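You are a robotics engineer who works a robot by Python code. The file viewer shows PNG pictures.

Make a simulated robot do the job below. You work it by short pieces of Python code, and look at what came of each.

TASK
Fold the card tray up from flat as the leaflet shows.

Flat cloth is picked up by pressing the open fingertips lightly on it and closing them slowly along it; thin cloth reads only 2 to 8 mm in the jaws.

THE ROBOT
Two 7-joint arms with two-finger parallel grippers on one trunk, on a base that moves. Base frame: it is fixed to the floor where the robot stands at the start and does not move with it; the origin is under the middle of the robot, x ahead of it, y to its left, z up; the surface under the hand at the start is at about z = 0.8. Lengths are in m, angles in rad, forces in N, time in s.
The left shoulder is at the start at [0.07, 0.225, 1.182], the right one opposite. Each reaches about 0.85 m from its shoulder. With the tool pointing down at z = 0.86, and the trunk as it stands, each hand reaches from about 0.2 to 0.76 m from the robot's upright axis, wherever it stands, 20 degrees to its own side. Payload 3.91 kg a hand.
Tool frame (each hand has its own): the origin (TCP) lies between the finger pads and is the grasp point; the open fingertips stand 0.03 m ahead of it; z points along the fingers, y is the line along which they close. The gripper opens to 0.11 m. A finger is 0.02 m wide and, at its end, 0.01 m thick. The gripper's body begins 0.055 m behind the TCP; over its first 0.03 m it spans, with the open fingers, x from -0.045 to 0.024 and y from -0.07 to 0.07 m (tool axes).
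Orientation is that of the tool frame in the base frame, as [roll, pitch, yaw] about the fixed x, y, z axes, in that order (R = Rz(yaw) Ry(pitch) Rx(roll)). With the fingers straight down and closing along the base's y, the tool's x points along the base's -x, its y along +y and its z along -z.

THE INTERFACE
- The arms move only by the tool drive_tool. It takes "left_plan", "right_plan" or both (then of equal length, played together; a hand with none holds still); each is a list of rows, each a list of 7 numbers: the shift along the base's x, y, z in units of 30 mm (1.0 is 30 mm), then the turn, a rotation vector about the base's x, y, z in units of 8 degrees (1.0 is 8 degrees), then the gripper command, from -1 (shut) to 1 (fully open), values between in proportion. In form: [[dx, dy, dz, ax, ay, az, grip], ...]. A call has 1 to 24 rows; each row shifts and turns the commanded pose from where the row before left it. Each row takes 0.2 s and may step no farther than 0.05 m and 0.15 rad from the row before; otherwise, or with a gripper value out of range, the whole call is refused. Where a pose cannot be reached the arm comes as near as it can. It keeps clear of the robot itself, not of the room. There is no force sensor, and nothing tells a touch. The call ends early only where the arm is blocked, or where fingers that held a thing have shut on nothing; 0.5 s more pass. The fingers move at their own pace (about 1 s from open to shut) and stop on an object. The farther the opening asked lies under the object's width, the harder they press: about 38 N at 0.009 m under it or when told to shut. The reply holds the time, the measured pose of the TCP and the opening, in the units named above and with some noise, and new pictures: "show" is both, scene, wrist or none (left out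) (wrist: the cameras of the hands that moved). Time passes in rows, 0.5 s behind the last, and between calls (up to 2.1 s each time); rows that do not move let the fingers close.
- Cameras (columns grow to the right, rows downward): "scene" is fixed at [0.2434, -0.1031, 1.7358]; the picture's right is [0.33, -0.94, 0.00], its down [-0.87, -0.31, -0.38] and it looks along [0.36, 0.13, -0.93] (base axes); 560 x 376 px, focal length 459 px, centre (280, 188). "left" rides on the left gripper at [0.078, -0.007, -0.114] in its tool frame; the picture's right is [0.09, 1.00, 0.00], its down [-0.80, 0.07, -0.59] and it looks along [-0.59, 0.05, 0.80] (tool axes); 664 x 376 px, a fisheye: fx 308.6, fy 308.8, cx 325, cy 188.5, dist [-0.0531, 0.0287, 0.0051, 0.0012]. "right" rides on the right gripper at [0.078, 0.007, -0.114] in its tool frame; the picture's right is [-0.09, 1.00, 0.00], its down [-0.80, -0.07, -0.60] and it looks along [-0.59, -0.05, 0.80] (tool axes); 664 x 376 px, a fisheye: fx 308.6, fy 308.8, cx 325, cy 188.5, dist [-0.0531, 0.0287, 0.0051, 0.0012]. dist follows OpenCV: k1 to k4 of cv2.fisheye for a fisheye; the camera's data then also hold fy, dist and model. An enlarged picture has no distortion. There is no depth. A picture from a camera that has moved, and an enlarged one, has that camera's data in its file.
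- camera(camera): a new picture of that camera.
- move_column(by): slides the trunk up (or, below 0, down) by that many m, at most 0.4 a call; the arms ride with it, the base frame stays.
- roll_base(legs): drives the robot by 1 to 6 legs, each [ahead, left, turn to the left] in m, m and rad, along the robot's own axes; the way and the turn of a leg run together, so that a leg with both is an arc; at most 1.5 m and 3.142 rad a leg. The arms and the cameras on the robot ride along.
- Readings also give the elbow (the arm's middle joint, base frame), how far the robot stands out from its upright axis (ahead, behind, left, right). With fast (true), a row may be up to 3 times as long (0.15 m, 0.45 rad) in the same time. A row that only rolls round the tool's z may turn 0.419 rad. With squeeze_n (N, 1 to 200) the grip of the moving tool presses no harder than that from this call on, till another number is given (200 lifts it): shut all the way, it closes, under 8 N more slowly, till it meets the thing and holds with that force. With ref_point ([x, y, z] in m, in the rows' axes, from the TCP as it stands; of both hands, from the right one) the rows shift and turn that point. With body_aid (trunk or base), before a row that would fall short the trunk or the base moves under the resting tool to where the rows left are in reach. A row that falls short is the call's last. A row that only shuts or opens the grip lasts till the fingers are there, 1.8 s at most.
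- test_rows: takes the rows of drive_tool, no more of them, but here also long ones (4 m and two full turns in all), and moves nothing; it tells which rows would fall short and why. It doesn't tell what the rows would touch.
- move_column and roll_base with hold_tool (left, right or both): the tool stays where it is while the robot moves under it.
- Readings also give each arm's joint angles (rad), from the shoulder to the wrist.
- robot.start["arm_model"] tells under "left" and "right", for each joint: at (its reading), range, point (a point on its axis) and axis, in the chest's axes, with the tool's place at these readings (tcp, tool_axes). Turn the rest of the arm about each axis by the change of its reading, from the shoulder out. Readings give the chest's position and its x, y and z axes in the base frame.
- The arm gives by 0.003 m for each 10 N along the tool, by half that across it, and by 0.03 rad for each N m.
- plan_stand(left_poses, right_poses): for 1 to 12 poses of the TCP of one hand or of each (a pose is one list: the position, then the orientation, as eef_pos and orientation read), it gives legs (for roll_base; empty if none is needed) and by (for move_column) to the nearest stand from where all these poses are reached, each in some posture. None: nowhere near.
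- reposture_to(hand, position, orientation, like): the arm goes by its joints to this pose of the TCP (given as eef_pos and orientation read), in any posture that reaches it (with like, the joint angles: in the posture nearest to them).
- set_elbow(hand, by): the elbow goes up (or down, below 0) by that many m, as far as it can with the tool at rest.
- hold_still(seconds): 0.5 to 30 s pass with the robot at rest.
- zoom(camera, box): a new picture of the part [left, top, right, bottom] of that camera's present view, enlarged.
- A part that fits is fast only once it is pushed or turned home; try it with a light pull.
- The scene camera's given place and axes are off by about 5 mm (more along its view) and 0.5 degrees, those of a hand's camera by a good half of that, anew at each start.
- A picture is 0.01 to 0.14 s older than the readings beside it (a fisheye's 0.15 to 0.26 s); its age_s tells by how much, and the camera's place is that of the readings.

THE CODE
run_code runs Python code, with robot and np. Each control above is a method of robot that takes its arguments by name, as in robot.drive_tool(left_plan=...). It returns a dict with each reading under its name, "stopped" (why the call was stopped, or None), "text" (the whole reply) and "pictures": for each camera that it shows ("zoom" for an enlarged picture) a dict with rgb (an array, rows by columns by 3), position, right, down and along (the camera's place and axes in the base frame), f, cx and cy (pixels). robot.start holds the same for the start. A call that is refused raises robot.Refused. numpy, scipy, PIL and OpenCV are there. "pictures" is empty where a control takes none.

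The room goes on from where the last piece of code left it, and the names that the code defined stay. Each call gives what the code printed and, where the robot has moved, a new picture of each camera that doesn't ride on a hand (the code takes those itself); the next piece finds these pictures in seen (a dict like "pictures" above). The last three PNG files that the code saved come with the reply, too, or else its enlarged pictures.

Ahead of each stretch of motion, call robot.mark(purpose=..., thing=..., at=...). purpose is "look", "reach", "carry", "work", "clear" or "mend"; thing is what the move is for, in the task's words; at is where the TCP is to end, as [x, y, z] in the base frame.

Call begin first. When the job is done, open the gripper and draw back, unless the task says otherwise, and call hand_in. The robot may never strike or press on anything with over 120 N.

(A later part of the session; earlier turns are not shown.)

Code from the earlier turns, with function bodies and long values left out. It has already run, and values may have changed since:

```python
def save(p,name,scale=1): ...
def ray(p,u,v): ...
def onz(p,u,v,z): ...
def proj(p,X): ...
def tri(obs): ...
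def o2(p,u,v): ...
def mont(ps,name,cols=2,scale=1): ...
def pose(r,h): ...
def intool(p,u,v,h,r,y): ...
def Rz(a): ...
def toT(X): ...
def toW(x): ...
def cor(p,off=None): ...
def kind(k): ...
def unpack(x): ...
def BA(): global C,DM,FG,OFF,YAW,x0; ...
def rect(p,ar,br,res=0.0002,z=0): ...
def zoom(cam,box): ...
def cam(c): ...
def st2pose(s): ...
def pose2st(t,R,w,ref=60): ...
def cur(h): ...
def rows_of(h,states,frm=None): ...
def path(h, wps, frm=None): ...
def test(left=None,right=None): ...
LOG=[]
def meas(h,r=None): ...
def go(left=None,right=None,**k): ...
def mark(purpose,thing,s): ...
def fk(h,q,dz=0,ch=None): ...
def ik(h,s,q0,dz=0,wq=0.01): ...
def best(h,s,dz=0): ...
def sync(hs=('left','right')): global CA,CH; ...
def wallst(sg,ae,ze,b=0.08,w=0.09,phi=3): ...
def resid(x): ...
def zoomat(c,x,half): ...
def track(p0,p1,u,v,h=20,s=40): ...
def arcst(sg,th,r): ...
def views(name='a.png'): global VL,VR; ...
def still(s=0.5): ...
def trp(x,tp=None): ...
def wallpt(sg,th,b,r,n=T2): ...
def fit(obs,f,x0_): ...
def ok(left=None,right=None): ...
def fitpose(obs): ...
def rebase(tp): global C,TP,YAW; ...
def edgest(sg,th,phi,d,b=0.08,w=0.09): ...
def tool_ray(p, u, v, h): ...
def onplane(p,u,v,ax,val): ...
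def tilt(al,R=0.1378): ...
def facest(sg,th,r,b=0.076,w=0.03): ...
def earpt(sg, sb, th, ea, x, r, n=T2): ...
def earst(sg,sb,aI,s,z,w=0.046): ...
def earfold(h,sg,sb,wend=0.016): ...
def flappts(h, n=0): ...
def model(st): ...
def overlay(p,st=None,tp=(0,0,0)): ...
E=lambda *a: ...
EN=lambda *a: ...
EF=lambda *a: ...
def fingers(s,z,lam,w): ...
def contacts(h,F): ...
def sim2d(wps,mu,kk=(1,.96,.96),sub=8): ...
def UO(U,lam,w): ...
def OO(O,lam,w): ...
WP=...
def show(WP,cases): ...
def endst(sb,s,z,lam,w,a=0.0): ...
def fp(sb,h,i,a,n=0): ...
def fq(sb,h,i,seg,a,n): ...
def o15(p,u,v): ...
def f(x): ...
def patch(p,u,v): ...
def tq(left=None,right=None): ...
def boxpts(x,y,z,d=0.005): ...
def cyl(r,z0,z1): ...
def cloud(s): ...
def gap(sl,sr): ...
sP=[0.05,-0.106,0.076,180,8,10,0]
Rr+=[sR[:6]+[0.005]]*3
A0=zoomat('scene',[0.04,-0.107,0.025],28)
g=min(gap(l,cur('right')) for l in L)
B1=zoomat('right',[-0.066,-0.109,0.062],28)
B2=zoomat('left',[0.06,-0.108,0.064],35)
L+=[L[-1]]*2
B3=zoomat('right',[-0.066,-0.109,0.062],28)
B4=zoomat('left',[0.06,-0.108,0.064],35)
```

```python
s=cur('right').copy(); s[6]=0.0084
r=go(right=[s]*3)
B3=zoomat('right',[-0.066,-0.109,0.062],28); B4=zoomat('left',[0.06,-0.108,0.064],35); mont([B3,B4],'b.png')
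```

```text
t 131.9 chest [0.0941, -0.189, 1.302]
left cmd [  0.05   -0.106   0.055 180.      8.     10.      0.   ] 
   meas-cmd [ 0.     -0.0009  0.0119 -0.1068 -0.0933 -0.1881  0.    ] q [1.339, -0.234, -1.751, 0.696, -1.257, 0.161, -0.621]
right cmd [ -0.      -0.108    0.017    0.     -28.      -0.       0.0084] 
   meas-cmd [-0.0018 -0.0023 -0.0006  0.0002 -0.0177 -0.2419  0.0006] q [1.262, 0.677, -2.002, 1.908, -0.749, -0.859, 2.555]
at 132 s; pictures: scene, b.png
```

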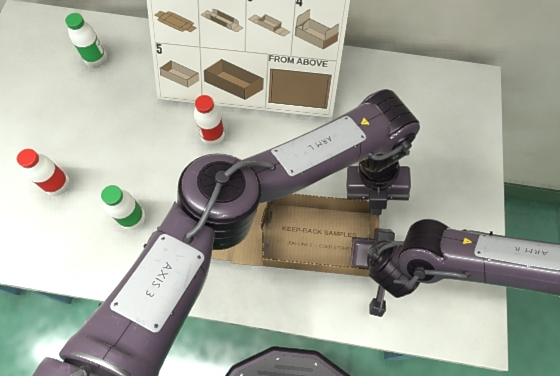

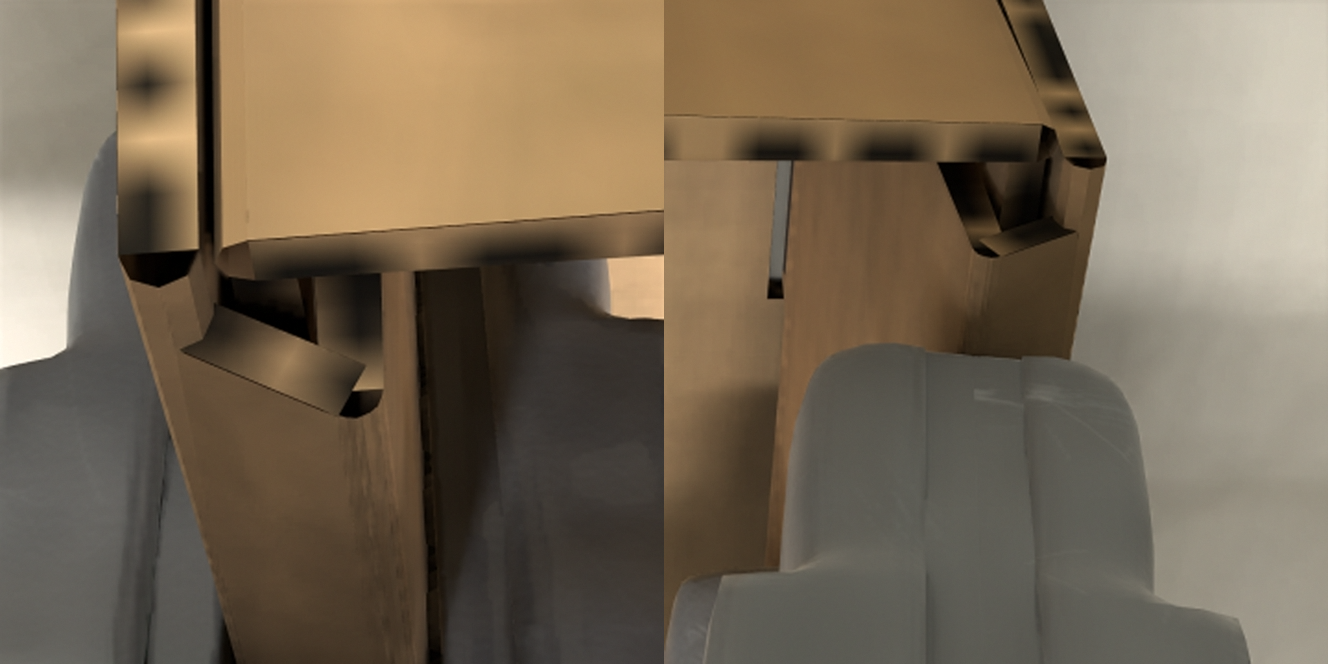

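```python
still(0.6)
B3=zoomat('right',[-0.066,-0.109,0.062],28); B4=zoomat('left',[0.06,-0.108,0.064],35); B5=zoomat('right',[-0.066,-0.109,0.03],75); B6=zoomat('left',[0.04,-0.108,0.03],60); mont([B3,B4,B5,B6],'b.png')
```

```text
t 132.5 chest [0.0942, -0.189, 1.302] [0.0914, -0.1879, 0.245]
left meas [  0.05    -0.107    0.0669 179.8932   7.9067   9.8119   0.    ] 
   meas-cmd [ 0.     -0.001   0.0119 -0.1068 -0.0933 -0.1881  0.    ]
right meas [ -0.0018  -0.1103   0.0164   0.0002 -28.0177  -0.2419   0.009 ] 
   meas-cmd [-0.0018 -0.0023 -0.0006  0.0002 -0.0177 -0.2419  0.0006]
at 133 s; pictures: scene, b.png
```

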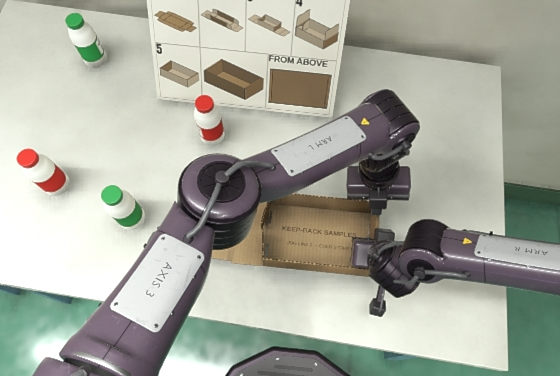

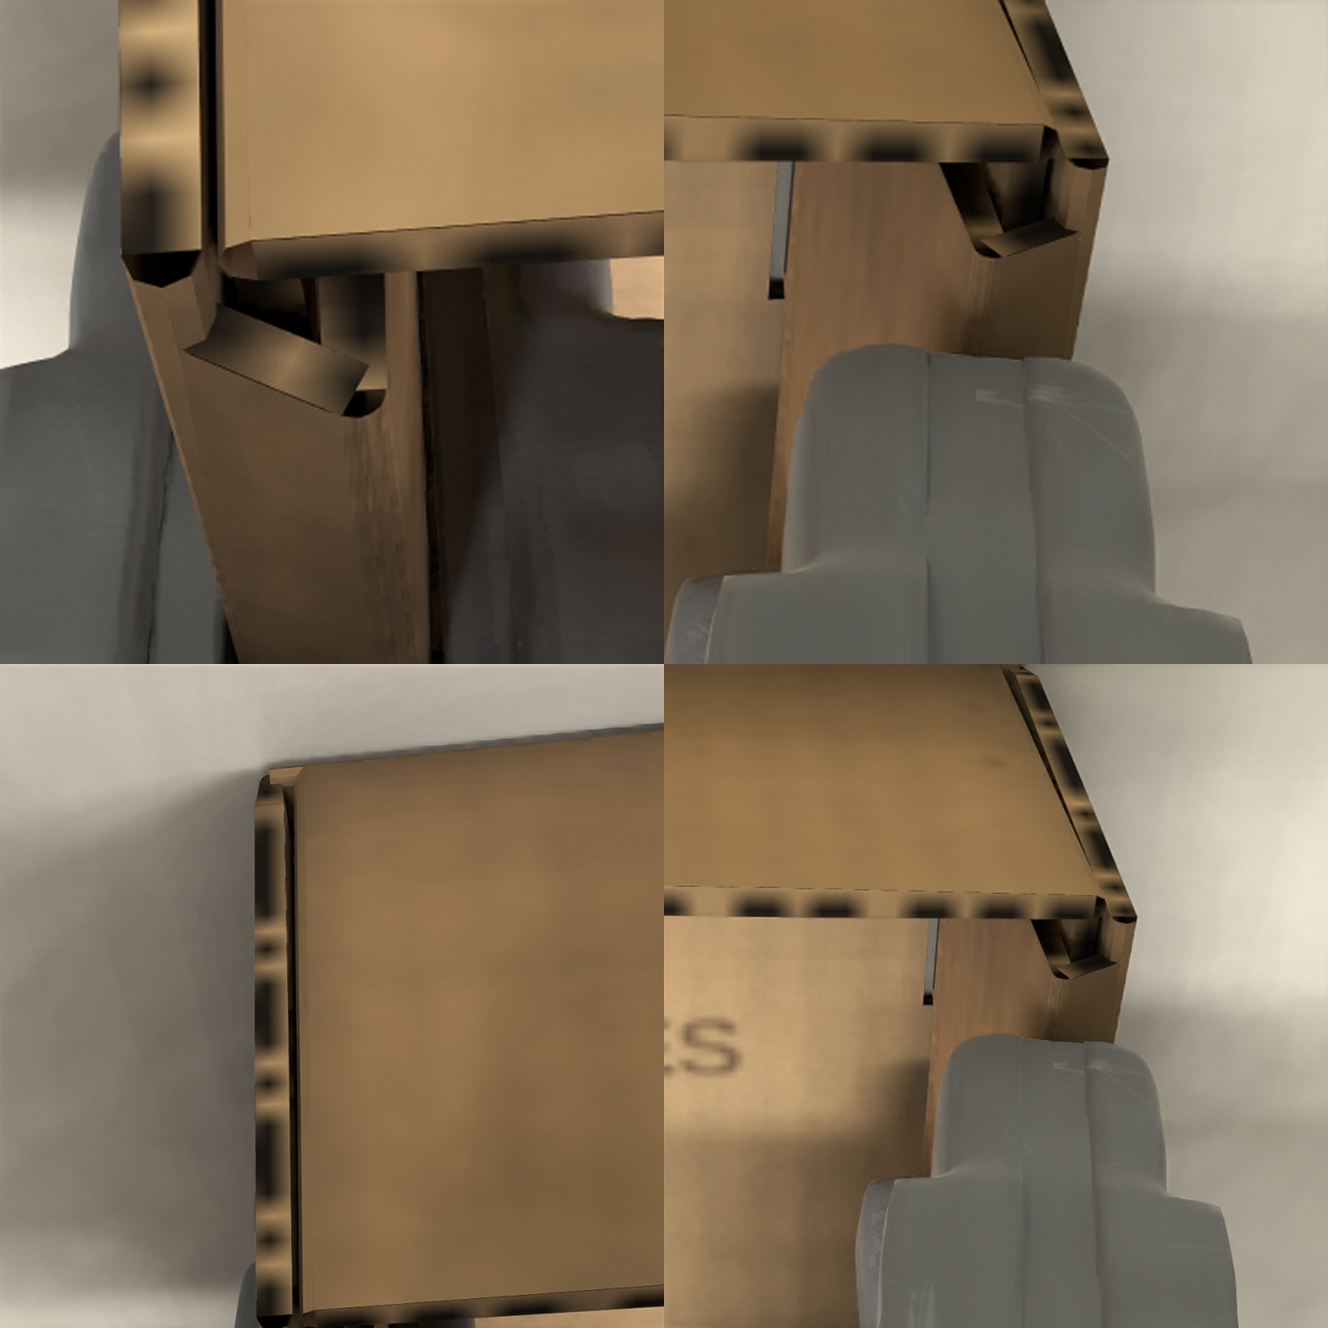

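```python
for da in(-0.001,-0.003):
    print('da',da)
    for nm,p,u,v,a in[('end top out',B3,121,254,-.07),('end top in',B3,201,251,-.07),('wall top',B3,252,240,-.0704),('strip root out',B3,185,348,-.0662),('strip root in',B3,219,305,-.0662),('strip end out',B3,341,414,-.066),('strip end in',B3,369,367,-.066),('inner top out',B3,386,389,-.066),('floor bottom',B5,270,769-664,-.069),('floor top',B5,272,783-664,-.069),('end top',B5,258,1316-664,-.07)]:
        print(nm,onplane(p,u,v,0,a+da))
```

```text
da -0.001
end top out [-0.071  -0.1155  0.0613]
end top in [-0.071  -0.1128  0.0614]
wall top [-0.0714 -0.1111  0.0614]
strip root out [-0.0672 -0.1139  0.0628]
strip root in [-0.0672 -0.1127  0.0612]
strip end out [-0.067  -0.1088  0.0656]
strip end in [-0.067  -0.1078  0.0639]
inner top out [-0.067  -0.1072  0.0648]
floor bottom [-0.07   -0.1138 -0.0024]
floor top [-0.07   -0.1136 -0.0002]
end top [-0.071  -0.1153  0.0613]
da -0.003
end top out [-0.073  -0.1152  0.0626]
end top in [-0.073  -0.1126  0.0627]
wall top [-0.0734 -0.111   0.0627]
strip root out [-0.0692 -0.1136  0.064 ]
strip root in [-0.0692 -0.1125  0.0624]
strip end out [-0.069  -0.1087  0.0667]
strip end in [-0.069  -0.1077  0.0651]
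inner top out [-0.069  -0.1072  0.0659]
floor bottom [-0.072  -0.1135  0.0008]
floor top [-0.072  -0.1134  0.0029]
end top [-0.073  -0.115   0.0626]
at 133 s; pictures: none, as the robot has not moved
```

```python
L=path('left',[(3,[0.05,-0.1075,0.069]+sP[3:])]); L+=[L[-1]]*2
mark('mend','card tray: right inner wall top',L[-1])
r=go(left=L)
B3=zoomat('right',[-0.066,-0.109,0.062],28); B4=zoomat('left',[0.06,-0.108,0.064],35); mont([B3,B4],'b.png')
```

```text
t 133.9 chest [0.0978, -0.1894, 1.3002]
left cmd [  0.05    -0.1075   0.069  180.       8.      10.       0.    ] 
   meas-cmd [-0.0006 -0.0002  0.0013  0.0155  0.1147 -0.3456  0.    ] q [1.346, -0.223, -1.738, 0.724, -1.265, 0.152, -0.606]
right cmd [ -0.      -0.108    0.017    0.     -28.      -0.       0.0084] 
   meas-cmd [-0.0017 -0.0025 -0.0006 -0.0569 -0.1322 -0.0032  0.0006] q [1.26, 0.677, -2.0, 1.916, -0.757, -0.871, 2.562]
at 134 s; pictures: scene, b.png
```

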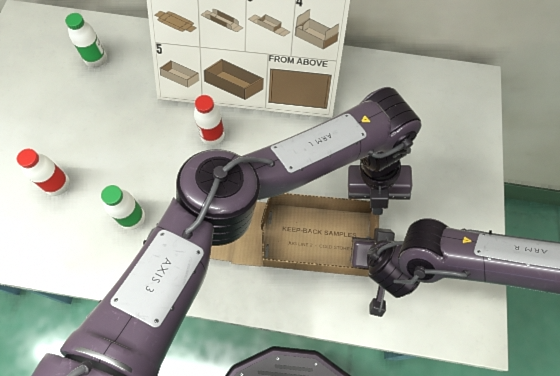

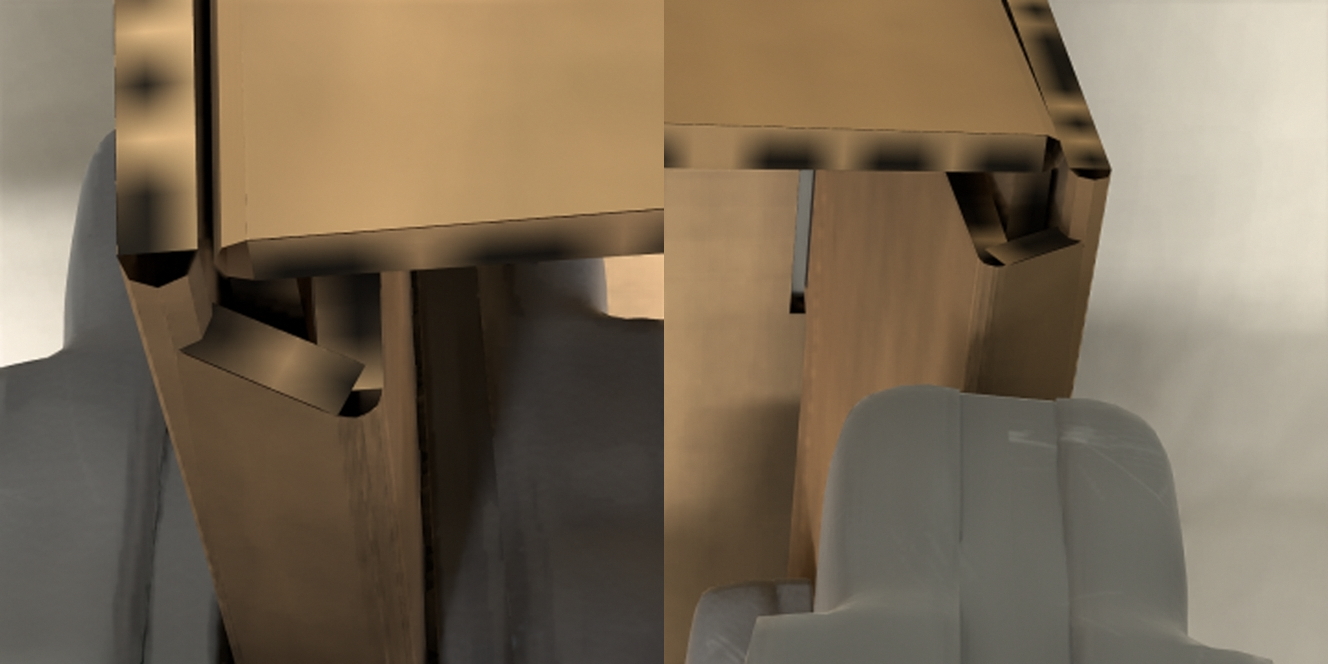

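```python
L=path('left',[(3,[0.05,-0.1055,0.054]+sP[3:])]); L+=[L[-1]]*4
s=cur('right').copy(); s2=s.copy(); s2[6]=0.028; s2[1]=-0.106
mark('work','card tray: right inner wall top',L[-1])
r=go(left=L,right=[s,s2])
B3=zoomat('right',[-0.066,-0.109,0.062],28); B4=zoomat('left',[0.06,-0.108,0.064],35); mont([B3,B4],'b.png')
```

```text
t 136.0 chest [0.0943, -0.1888, 1.3017]
left cmd [  0.05    -0.1055   0.054  180.       8.      10.       0.    ] 
   meas-cmd [ 0.0003 -0.0018  0.0109 -0.0334 -0.2747  0.2804  0.    ] q [1.337, -0.229, -1.747, 0.702, -1.251, 0.159, -0.621]
right cmd [ -0.     -0.106   0.017   0.    -28.     -0.      0.028] 
   meas-cmd [ 0.0003 -0.0008 -0.0023 -0.0282 -0.1323 -0.1226 -0.0003] q [1.257, 0.667, -1.995, 1.902, -0.757, -0.862, 2.56]
at 136 s; pictures: scene, b.png
```

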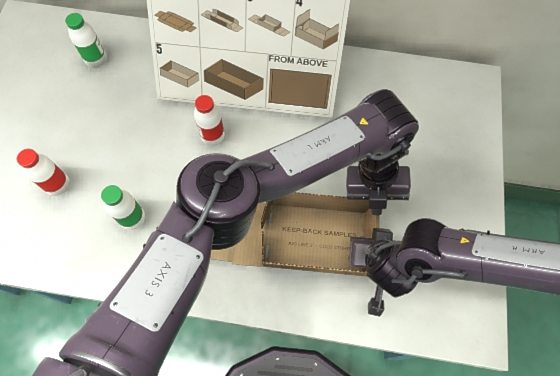

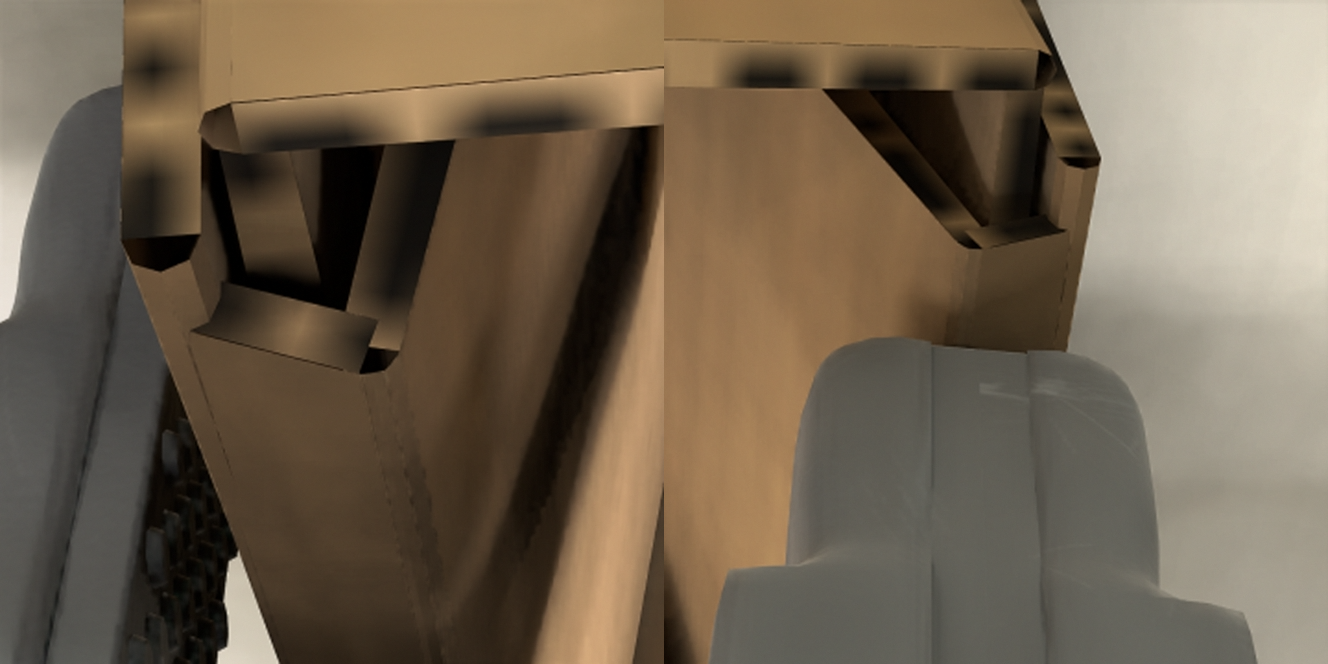

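```python
s=cur('right').copy(); s[1]=-0.108
Rr=[np.r_[s[:6],w_] for w_ in(0.02,0.0135,0.0088,0.0088,0.0088,0.0088)]
sl=cur('left').copy(); sl[1]=-0.102
r=go(right=Rr,left=path('left',[(3,sl)]))
B3=zoomat('right',[-0.066,-0.109,0.062],28); B4=zoomat('left',[0.06,-0.108,0.064],35); mont([B3,B4],'b.png')
```

```text
t 137.6 chest [0.0947, -0.1909, 1.3023]
left cmd [  0.05   -0.102   0.054 180.      8.     10.      0.   ] 
   meas-cmd [ 0.0008 -0.006   0.0131 -0.234  -0.1769  0.5938  0.    ] q [1.335, -0.209, -1.74, 0.728, -1.244, 0.152, -0.62]
right cmd [ -0.      -0.108    0.017    0.     -28.      -0.       0.0088] 
   meas-cmd [ 0.0001 -0.0009 -0.0003  0.2595 -0.3018 -0.6849  0.0047] q [1.262, 0.684, -2.004, 1.915, -0.731, -0.86, 2.538]
at 138 s; pictures: scene, b.png
```

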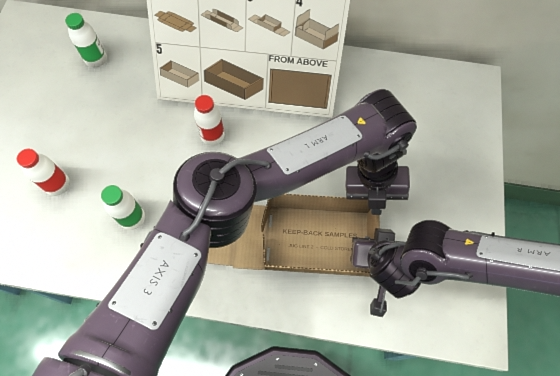

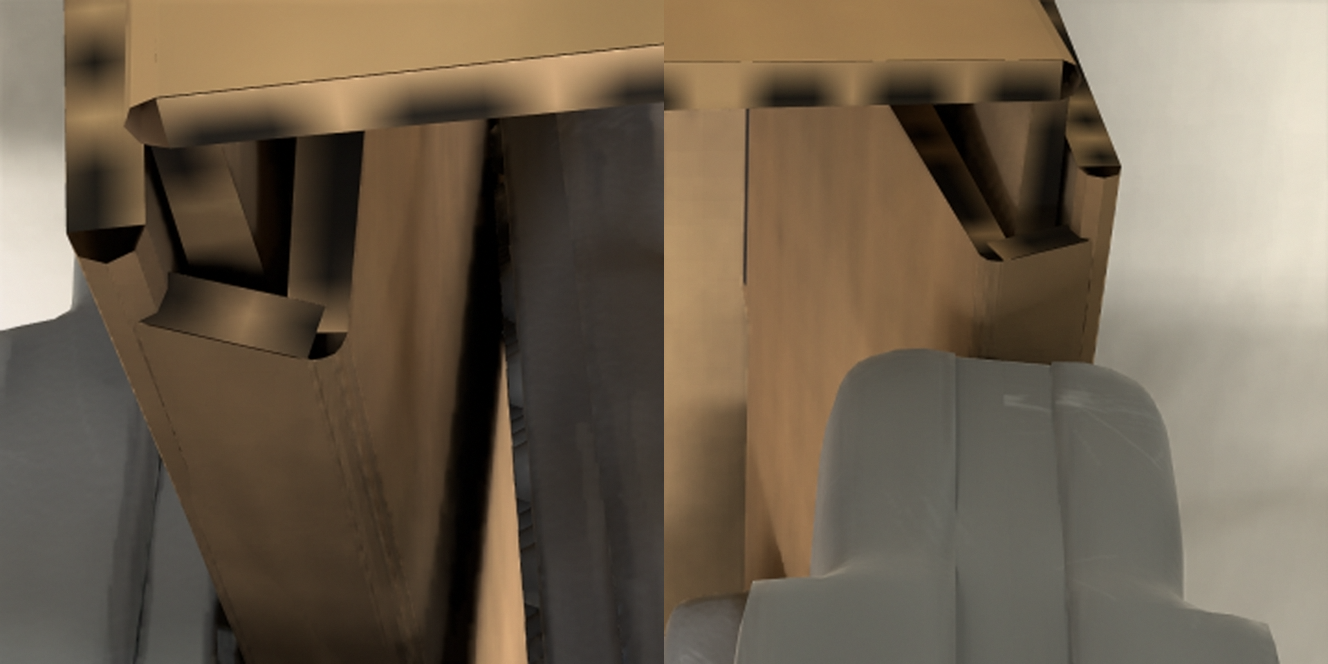

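```python
s=cur('right').copy(); s[6]=0.0055; s[1]=-0.109
sl=cur('left').copy(); sl[1]=-0.1055; sl[2]=0.058
r=go(right=[s]*5,left=path('left',[(2,sl)]))
B3=zoomat('right',[-0.066,-0.109,0.062],28); B4=zoomat('left',[0.06,-0.108,0.064],35); mont([B3,B4],'b.png')
```

```text
t 139.1 chest [0.0944, -0.1899, 1.3013]
left cmd [  0.05    -0.1055   0.058  180.       8.      10.       0.    ] 
   meas-cmd [ 0.0009 -0.0025  0.0091  0.0618 -0.2937  0.0085  0.    ] q [1.337, -0.227, -1.745, 0.707, -1.253, 0.154, -0.618]
right cmd [ -0.      -0.109    0.017    0.     -28.      -0.       0.0055] 
   meas-cmd [ 0.0001 -0.0004 -0.0004  0.1296 -0.1889 -0.3579  0.0033] q [1.26, 0.684, -2.0, 1.915, -0.738, -0.862, 2.543]
at 139 s; pictures: scene, b.png
```

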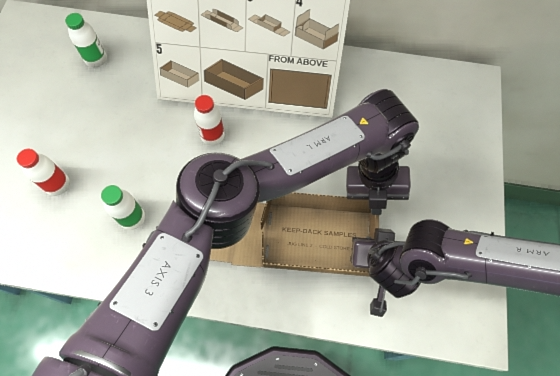

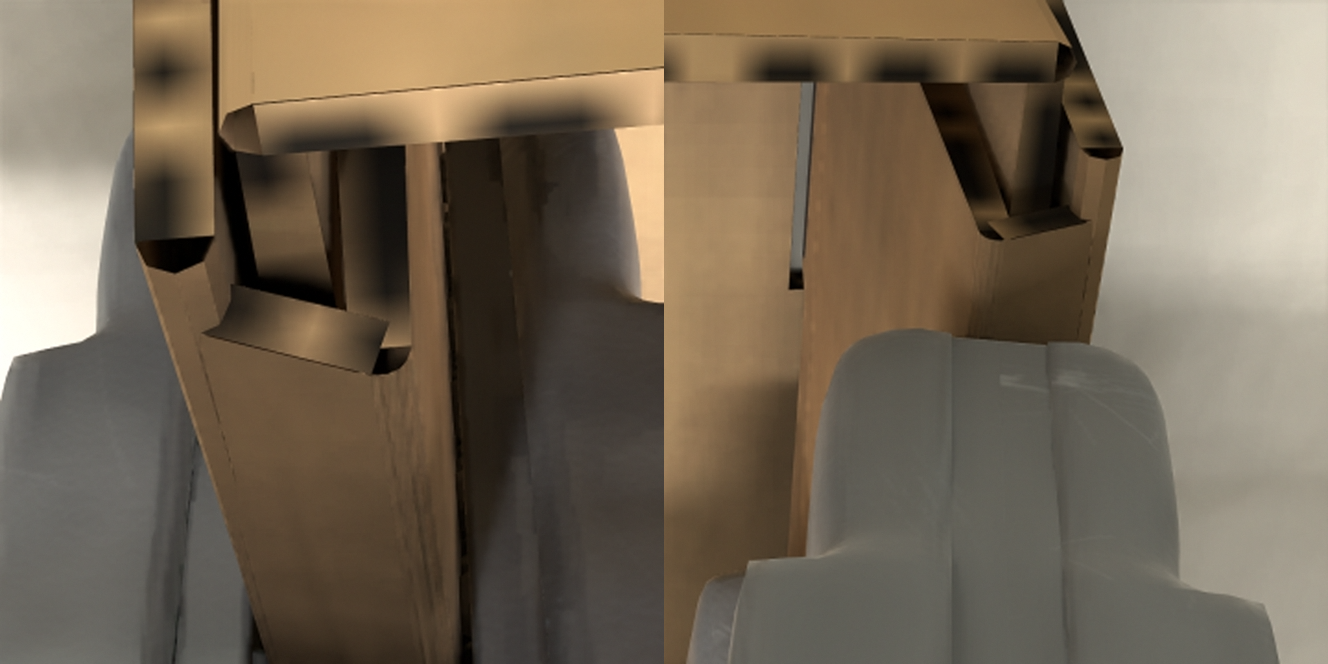

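```python
sl=cur('left').copy(); sl[1]=-0.105; sl[2]=0.047
r=go(left=path('left',[(3,sl)])+[sl]*3)
B3=zoomat('right',[-0.066,-0.109,0.062],28); B4=zoomat('left',[0.06,-0.108,0.064],35); mont([B3,B4],'b.png')
```

```text
t 140.4 chest [0.0914, -0.1889, 1.3022]
left cmd [  0.05   -0.105   0.047 180.      8.     10.      0.   ] 
   meas-cmd [ 0.0017 -0.002   0.0191 -0.2578 -0.3468  0.4803  0.    ] q [1.333, -0.236, -1.752, 0.681, -1.246, 0.168, -0.635]
right cmd [ -0.      -0.109    0.017    0.     -28.      -0.       0.0055] 
   meas-cmd [ 0.0002 -0.0004 -0.0009  0.2007 -0.0164 -0.4453  0.0036] q [1.26, 0.684, -2.002, 1.904, -0.733, -0.852, 2.536]
at 141 s; pictures: scene, b.png
```

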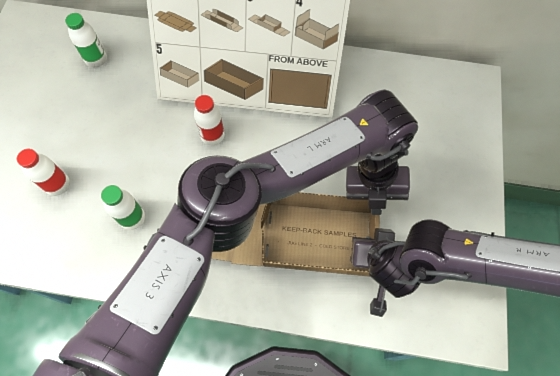

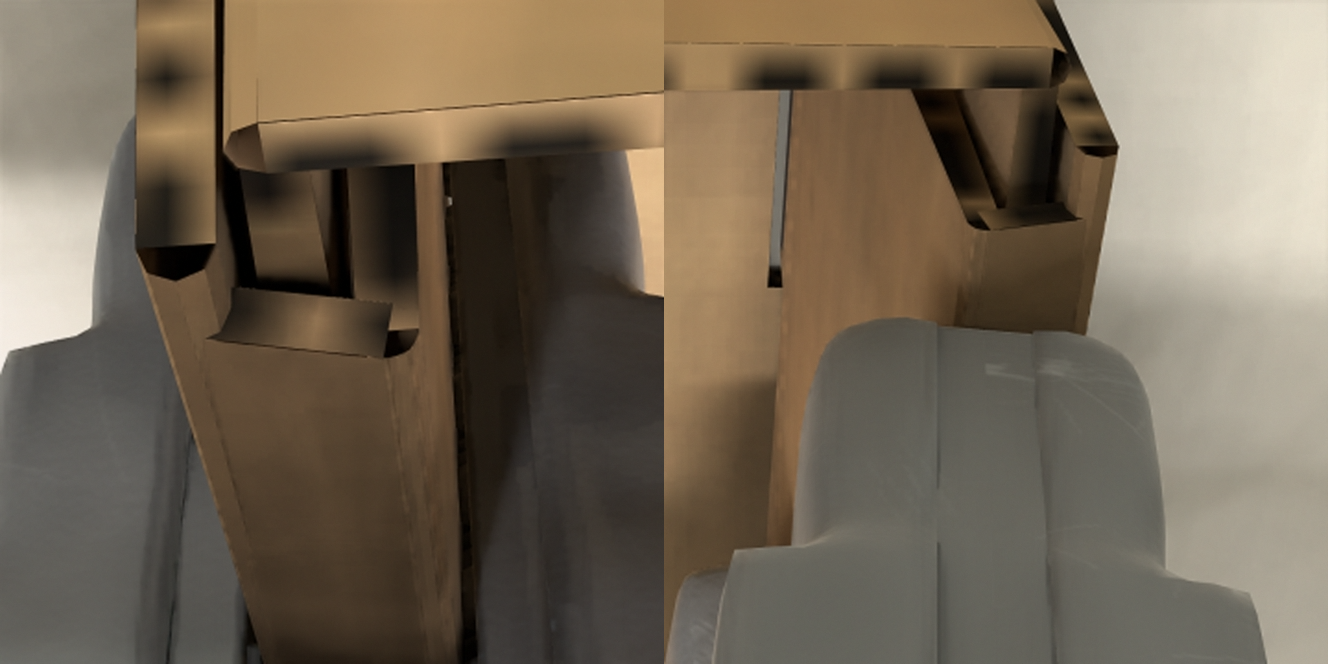

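```python
print(cur('left'),meas('left'));print(cur('right'),meas('right'))
```

```text
[  0.05   -0.105   0.047 180.      8.     10.      0.   ] [  0.0517  -0.107    0.0661 179.7422   7.6532  10.4803   0.    ]
[ -0.      -0.109    0.017    0.     -28.      -0.       0.0055] [  0.0002  -0.1094   0.0161   0.2007 -28.0164  -0.4453   0.0091]
at 141 s; pictures: none, as the robot has not moved
```

```python
A=zoomat('right',[-0.066,-0.109,0.062],28);B=zoomat('left',[0.06,-0.108,0.064],35)
mont([A,B],'b.png'); views()
S=zoomat('scene',[0,0,0.02],110); save(S,'c.png')
```

```text
at 141 s; pictures: b.png, a.png, c.png
```

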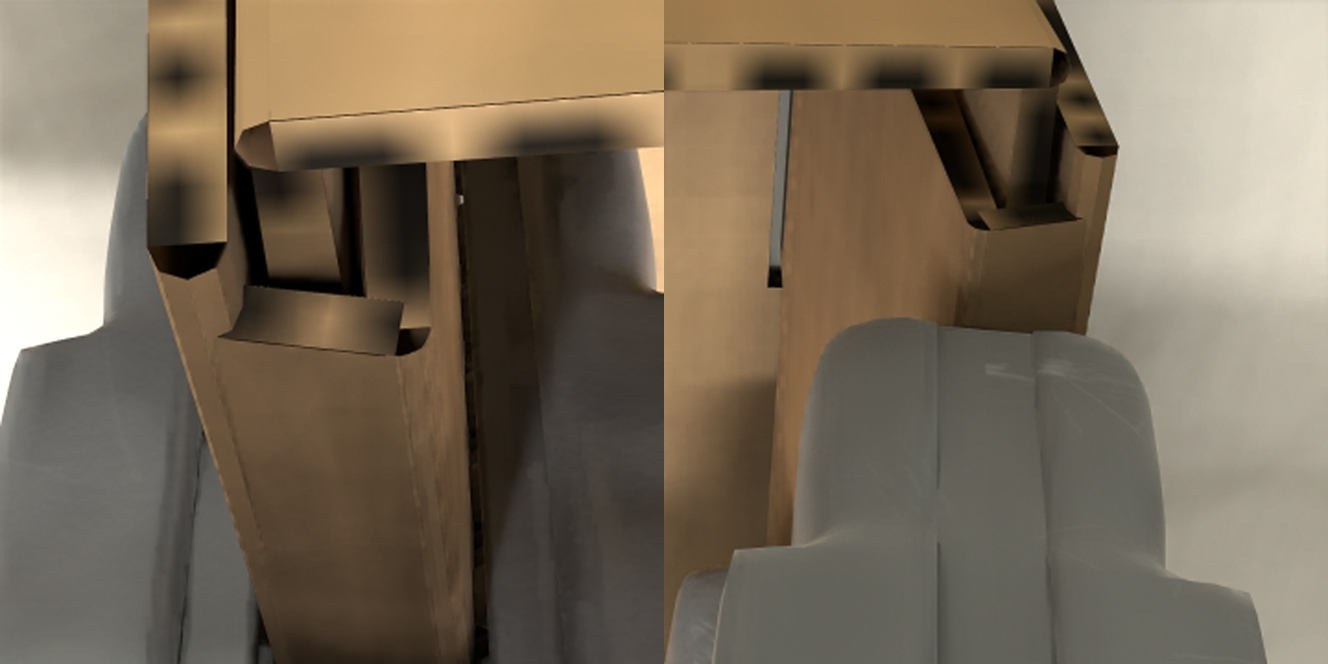

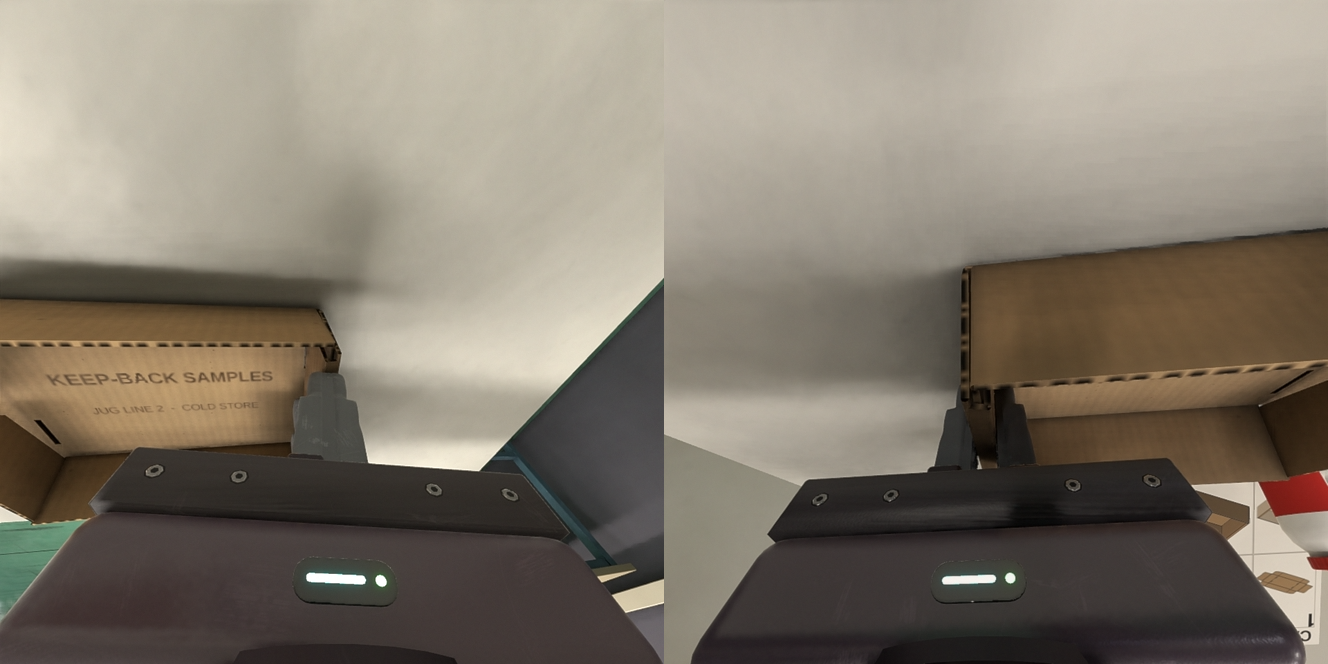

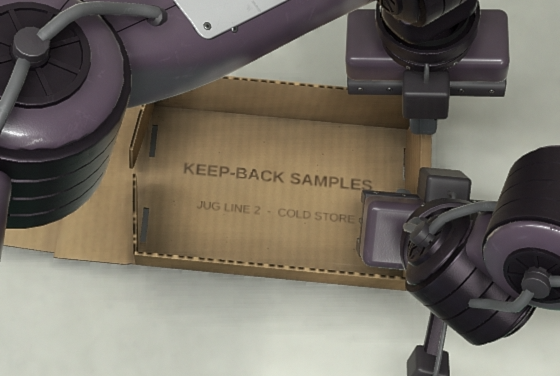

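```python
print([ (i,r['time_s']) for i,r in enumerate(LOG) if 'click' in r['text'].lower()])
print(LOG[-1]['text'])
A=zoomat('left',[0.04,-0.106,0.002],22);B=zoomat('right',[-0.04,-0.106,0.002],22)
mont([A,B],'b.png')
S=zoomat('scene',[0.03,-0.106,0.02],28); save(S,'c.png',2)
print(WP)
```

```text
[]
time_s: 140.4
left_eef_pos: [0.6062, -0.1811, 0.8984]
left_orientation: [2.957, 0.132, 0.232]
left_grip_width: 0.0
left_joint angles: [1.333, -0.236, -1.752, 0.681, -1.246, 0.168, -0.635]
left_elbow: [0.397, 0.0261, 1.2305]
right_eef_pos: [0.5413, -0.2057, 0.8457]
right_orientation: [3.135, 0.489, -2.891]
right_grip_width: 0.0091
right_joint angles: [1.26, 0.684, -2.002, 1.904, -0.733, -0.852, 2.536]
right_elbow: [0.4797, -0.5035, 1.2176]
left joints allow a turn about the tool's z of: [3.142, -4.189]
trunk travel left (down, up): [-0.797, 0.143]
robot x, y, heading: [0.0914, -0.1879, 0.245]
stands out: [0.62, 0.265, 0.291, 0.475]
chest position: [0.0914, -0.1889, 1.3022]
chest axes: [[0.9703, 0.2419, 0.0002], [-0.2419, 0.9703, 0.0], [-0.0002, 0.0, 1.0]]
[(0, 0.24, 0.005, 40, 0), (3, np.float64(0.2174862896509548), np.float64(0.03466173878728228), 42, 0.004), (3, np.float64(0.19614213562373095), np.float64(0.05585786437626906), 45, 0.04), (3, np.float64(0.15444543648263007), np.float64(0.06855456351736994), 45, 0.055), (4, np.float64(0.10055456351736994), np.float64(0.06744543648263006), 45, 0.055), (3, np.float64(0.09107653585649213), np.float64(0.059622002197869235), 25, 0.055), (4, np.float64(0.09050000000000001), np.float64(0.045), 0, 0.051), (3, np.float64(0.098), np.float64(0.029), 0, 0.036), (3, np.float64(0.10700000000000001), np.float64(0.017), 0, 0.018), (2, 0.11, 0.015, 0, 0.0095)]
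at 141 s; pictures: b.png, c.png
```

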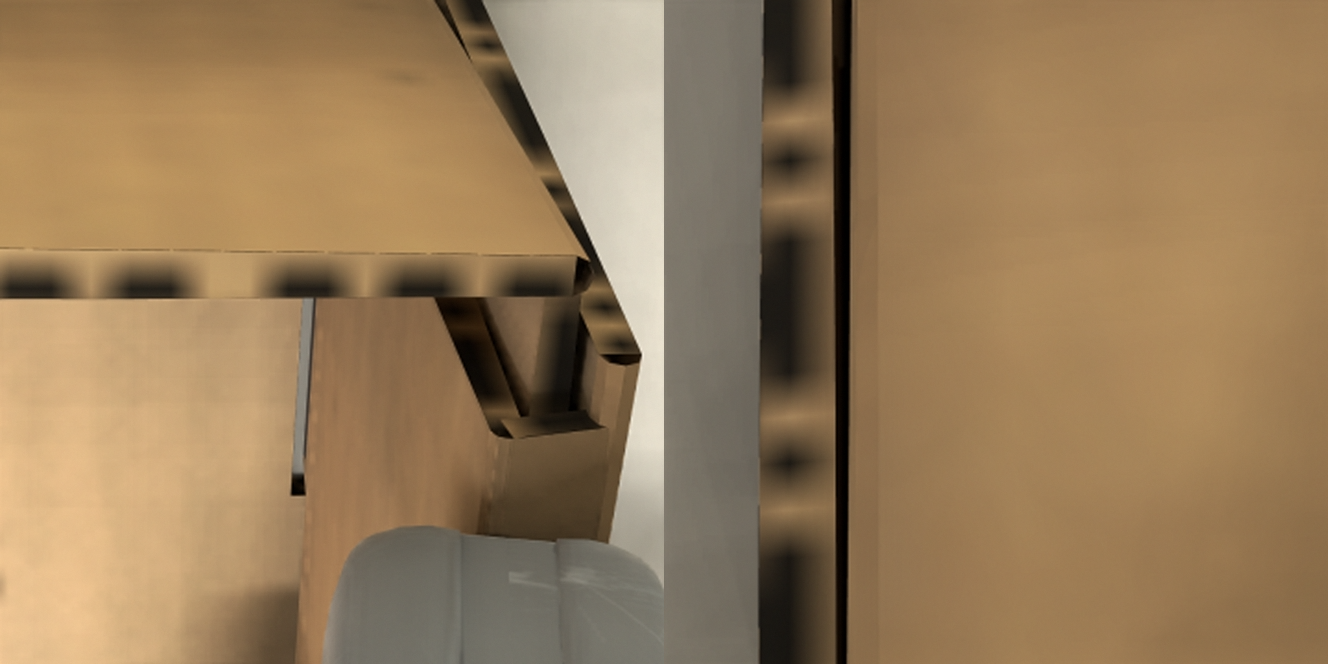

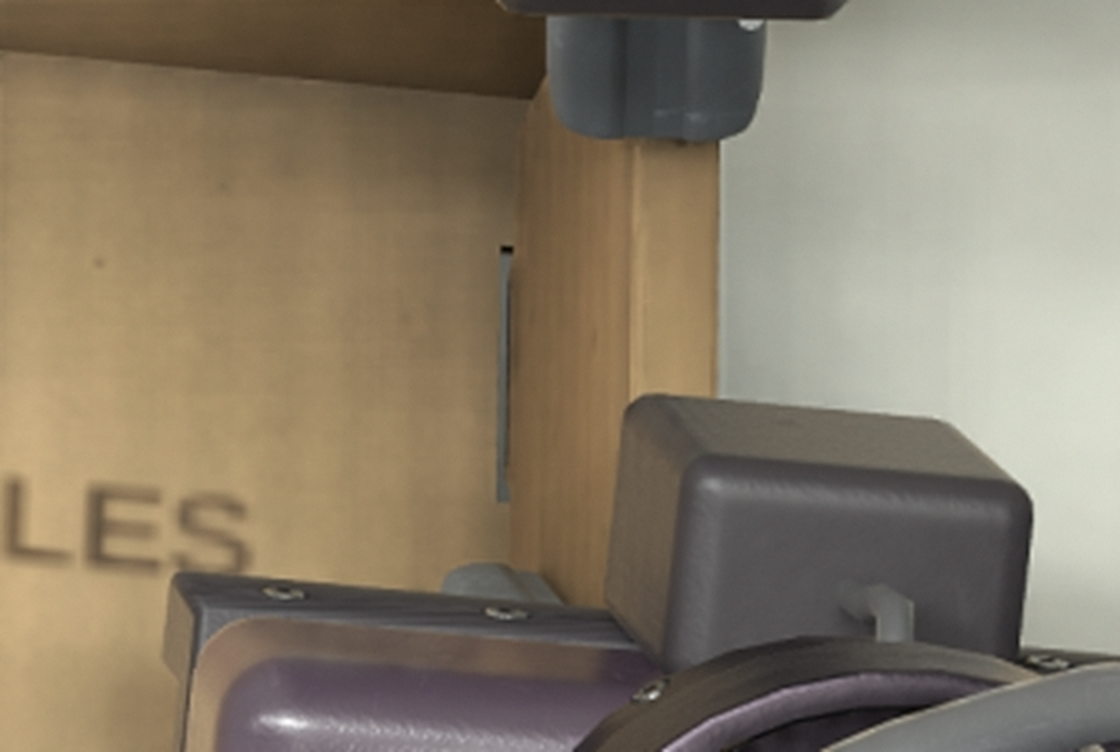

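```python
s=cur('right').copy(); s[6]=0.018
mark('work','right inner wall: tabs into slots',s)
r=go(right=[s,s,s])
A=zoomat('right',[-0.066,-0.109,0.062],28);B=zoomat('left',[0.06,-0.108,0.064],35)
mont([A,B],'b.png')
S=zoomat('scene',[0.03,-0.106,0.02],28); save(S,'c.png',2)
```

```text
t 142.6 chest [0.0921, -0.1894, 1.3021]
left cmd [  0.05   -0.105   0.047 180.      8.     10.      0.   ] 
   meas-cmd [ 0.0003 -0.0017  0.0159 -0.1923 -0.1873  0.3717  0.    ] q [1.33, -0.239, -1.754, 0.677, -1.244, 0.168, -0.635]
right cmd [ -0.     -0.109   0.017   0.    -28.     -0.      0.018] 
   meas-cmd [-0.0002 -0.0007 -0.0008  0.1554 -0.0183  0.1658  0.0002] q [1.257, 0.677, -1.997, 1.906, -0.75, -0.862, 2.548]
at 143 s; pictures: scene, b.png, c.png
```

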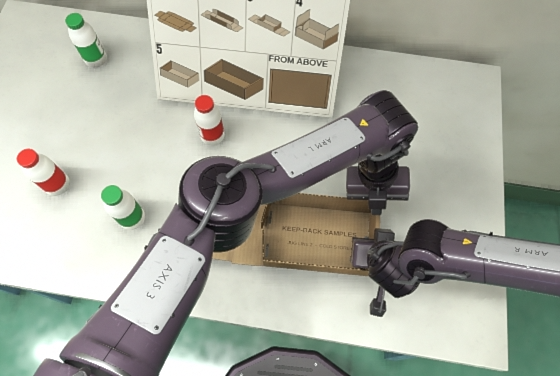

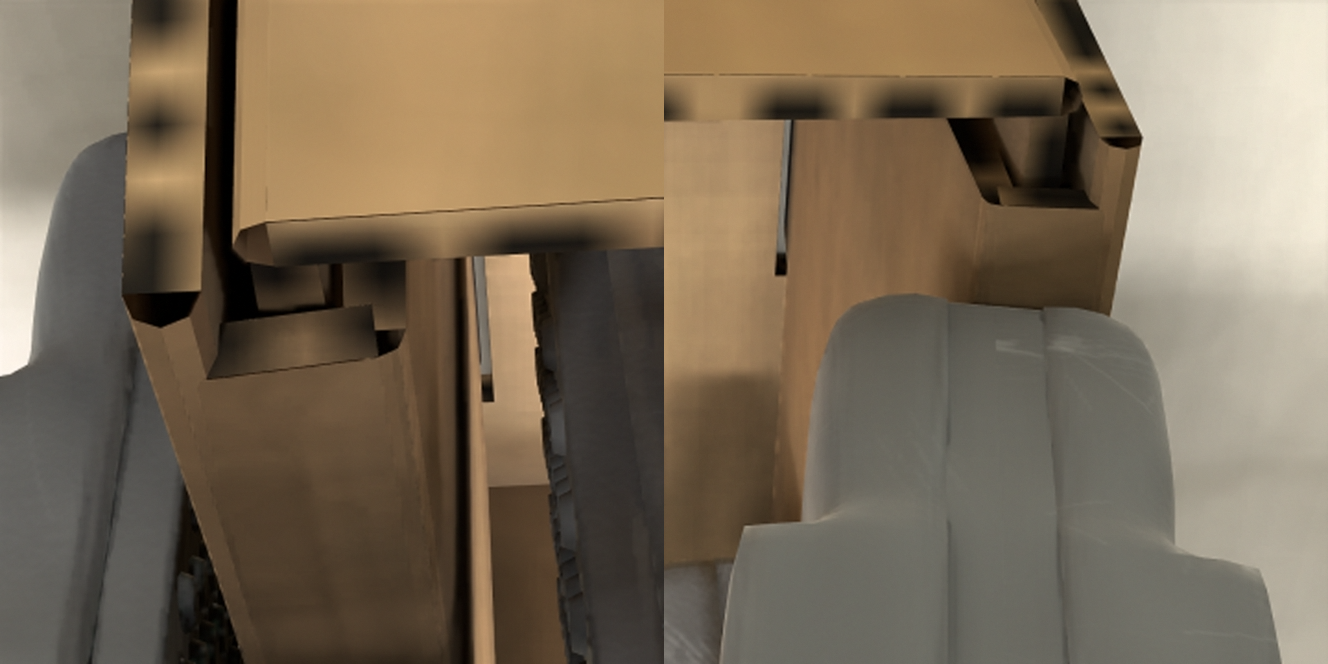

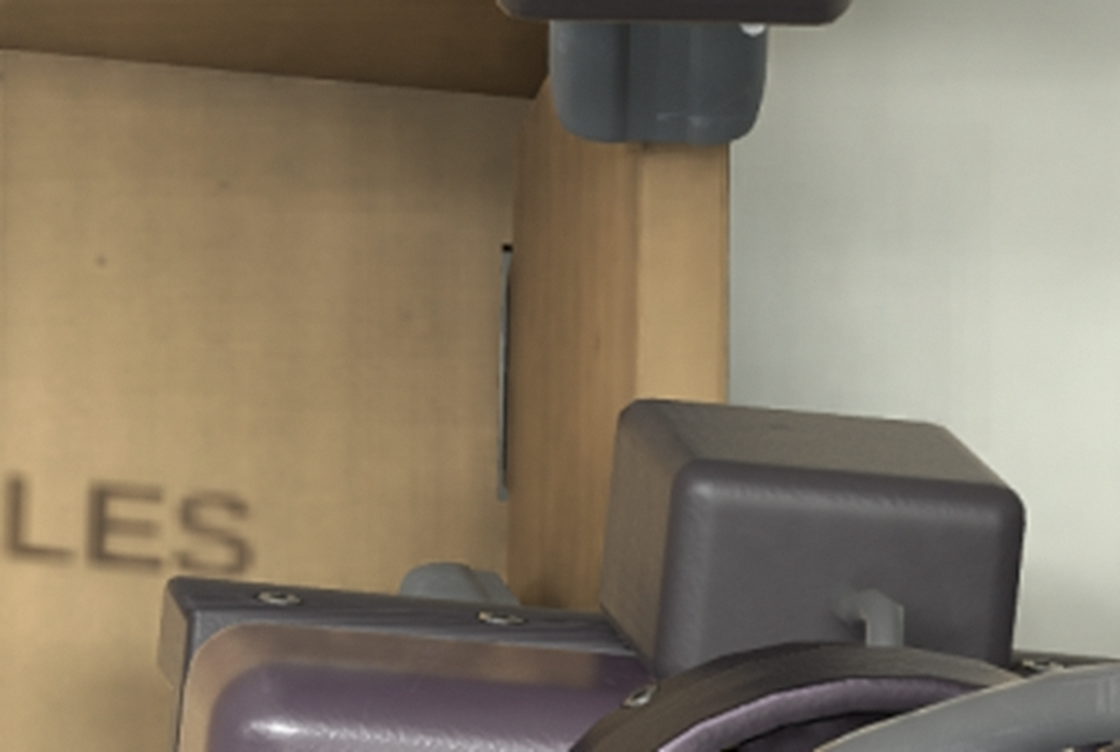

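```python
L=path('left',[(2,[0.051,-0.105,0.072,180,8,10,0]),(2,[0.05,-0.08,0.10,180,6,12,0])]); L.append(L[-1])
print(min(gap(l,cur('right')) for l in L))
if ok(left=L):
    mark('clear','right end wall',L[-1]); r=go(left=L)
    A=zoomat('right',[-0.066,-0.109,0.062],28);B=zoomat('left',[0.05,-0.108,0.04],45)
    mont([A,B],'b.png'); views()
    S=zoomat('scene',[0.0,0.0,0.02],110); save(S,'c.png',2)
```

```text
(0.023, 'body', 'body')
every row is in reach
t 144.6 chest [0.0974, -0.19, 1.3033]
left cmd [  0.05  -0.08   0.1  180.     6.    12.     0.  ] 
   meas-cmd [ 0.0007 -0.0006  0.0003  0.1208 -0.0805 -0.0215  0.    ] q [1.424, -0.021, -1.735, 1.052, -1.222, 0.138, -0.478]
right cmd [ -0.     -0.109   0.017   0.    -28.     -0.      0.018] 
   meas-cmd [ 0.0011 -0.0019 -0.0009  0.1411  0.0968  0.0152  0.0002] q [1.258, 0.682, -1.997, 1.913, -0.75, -0.866, 2.55]
at 145 s; pictures: scene, b.png, a.png, c.png
```

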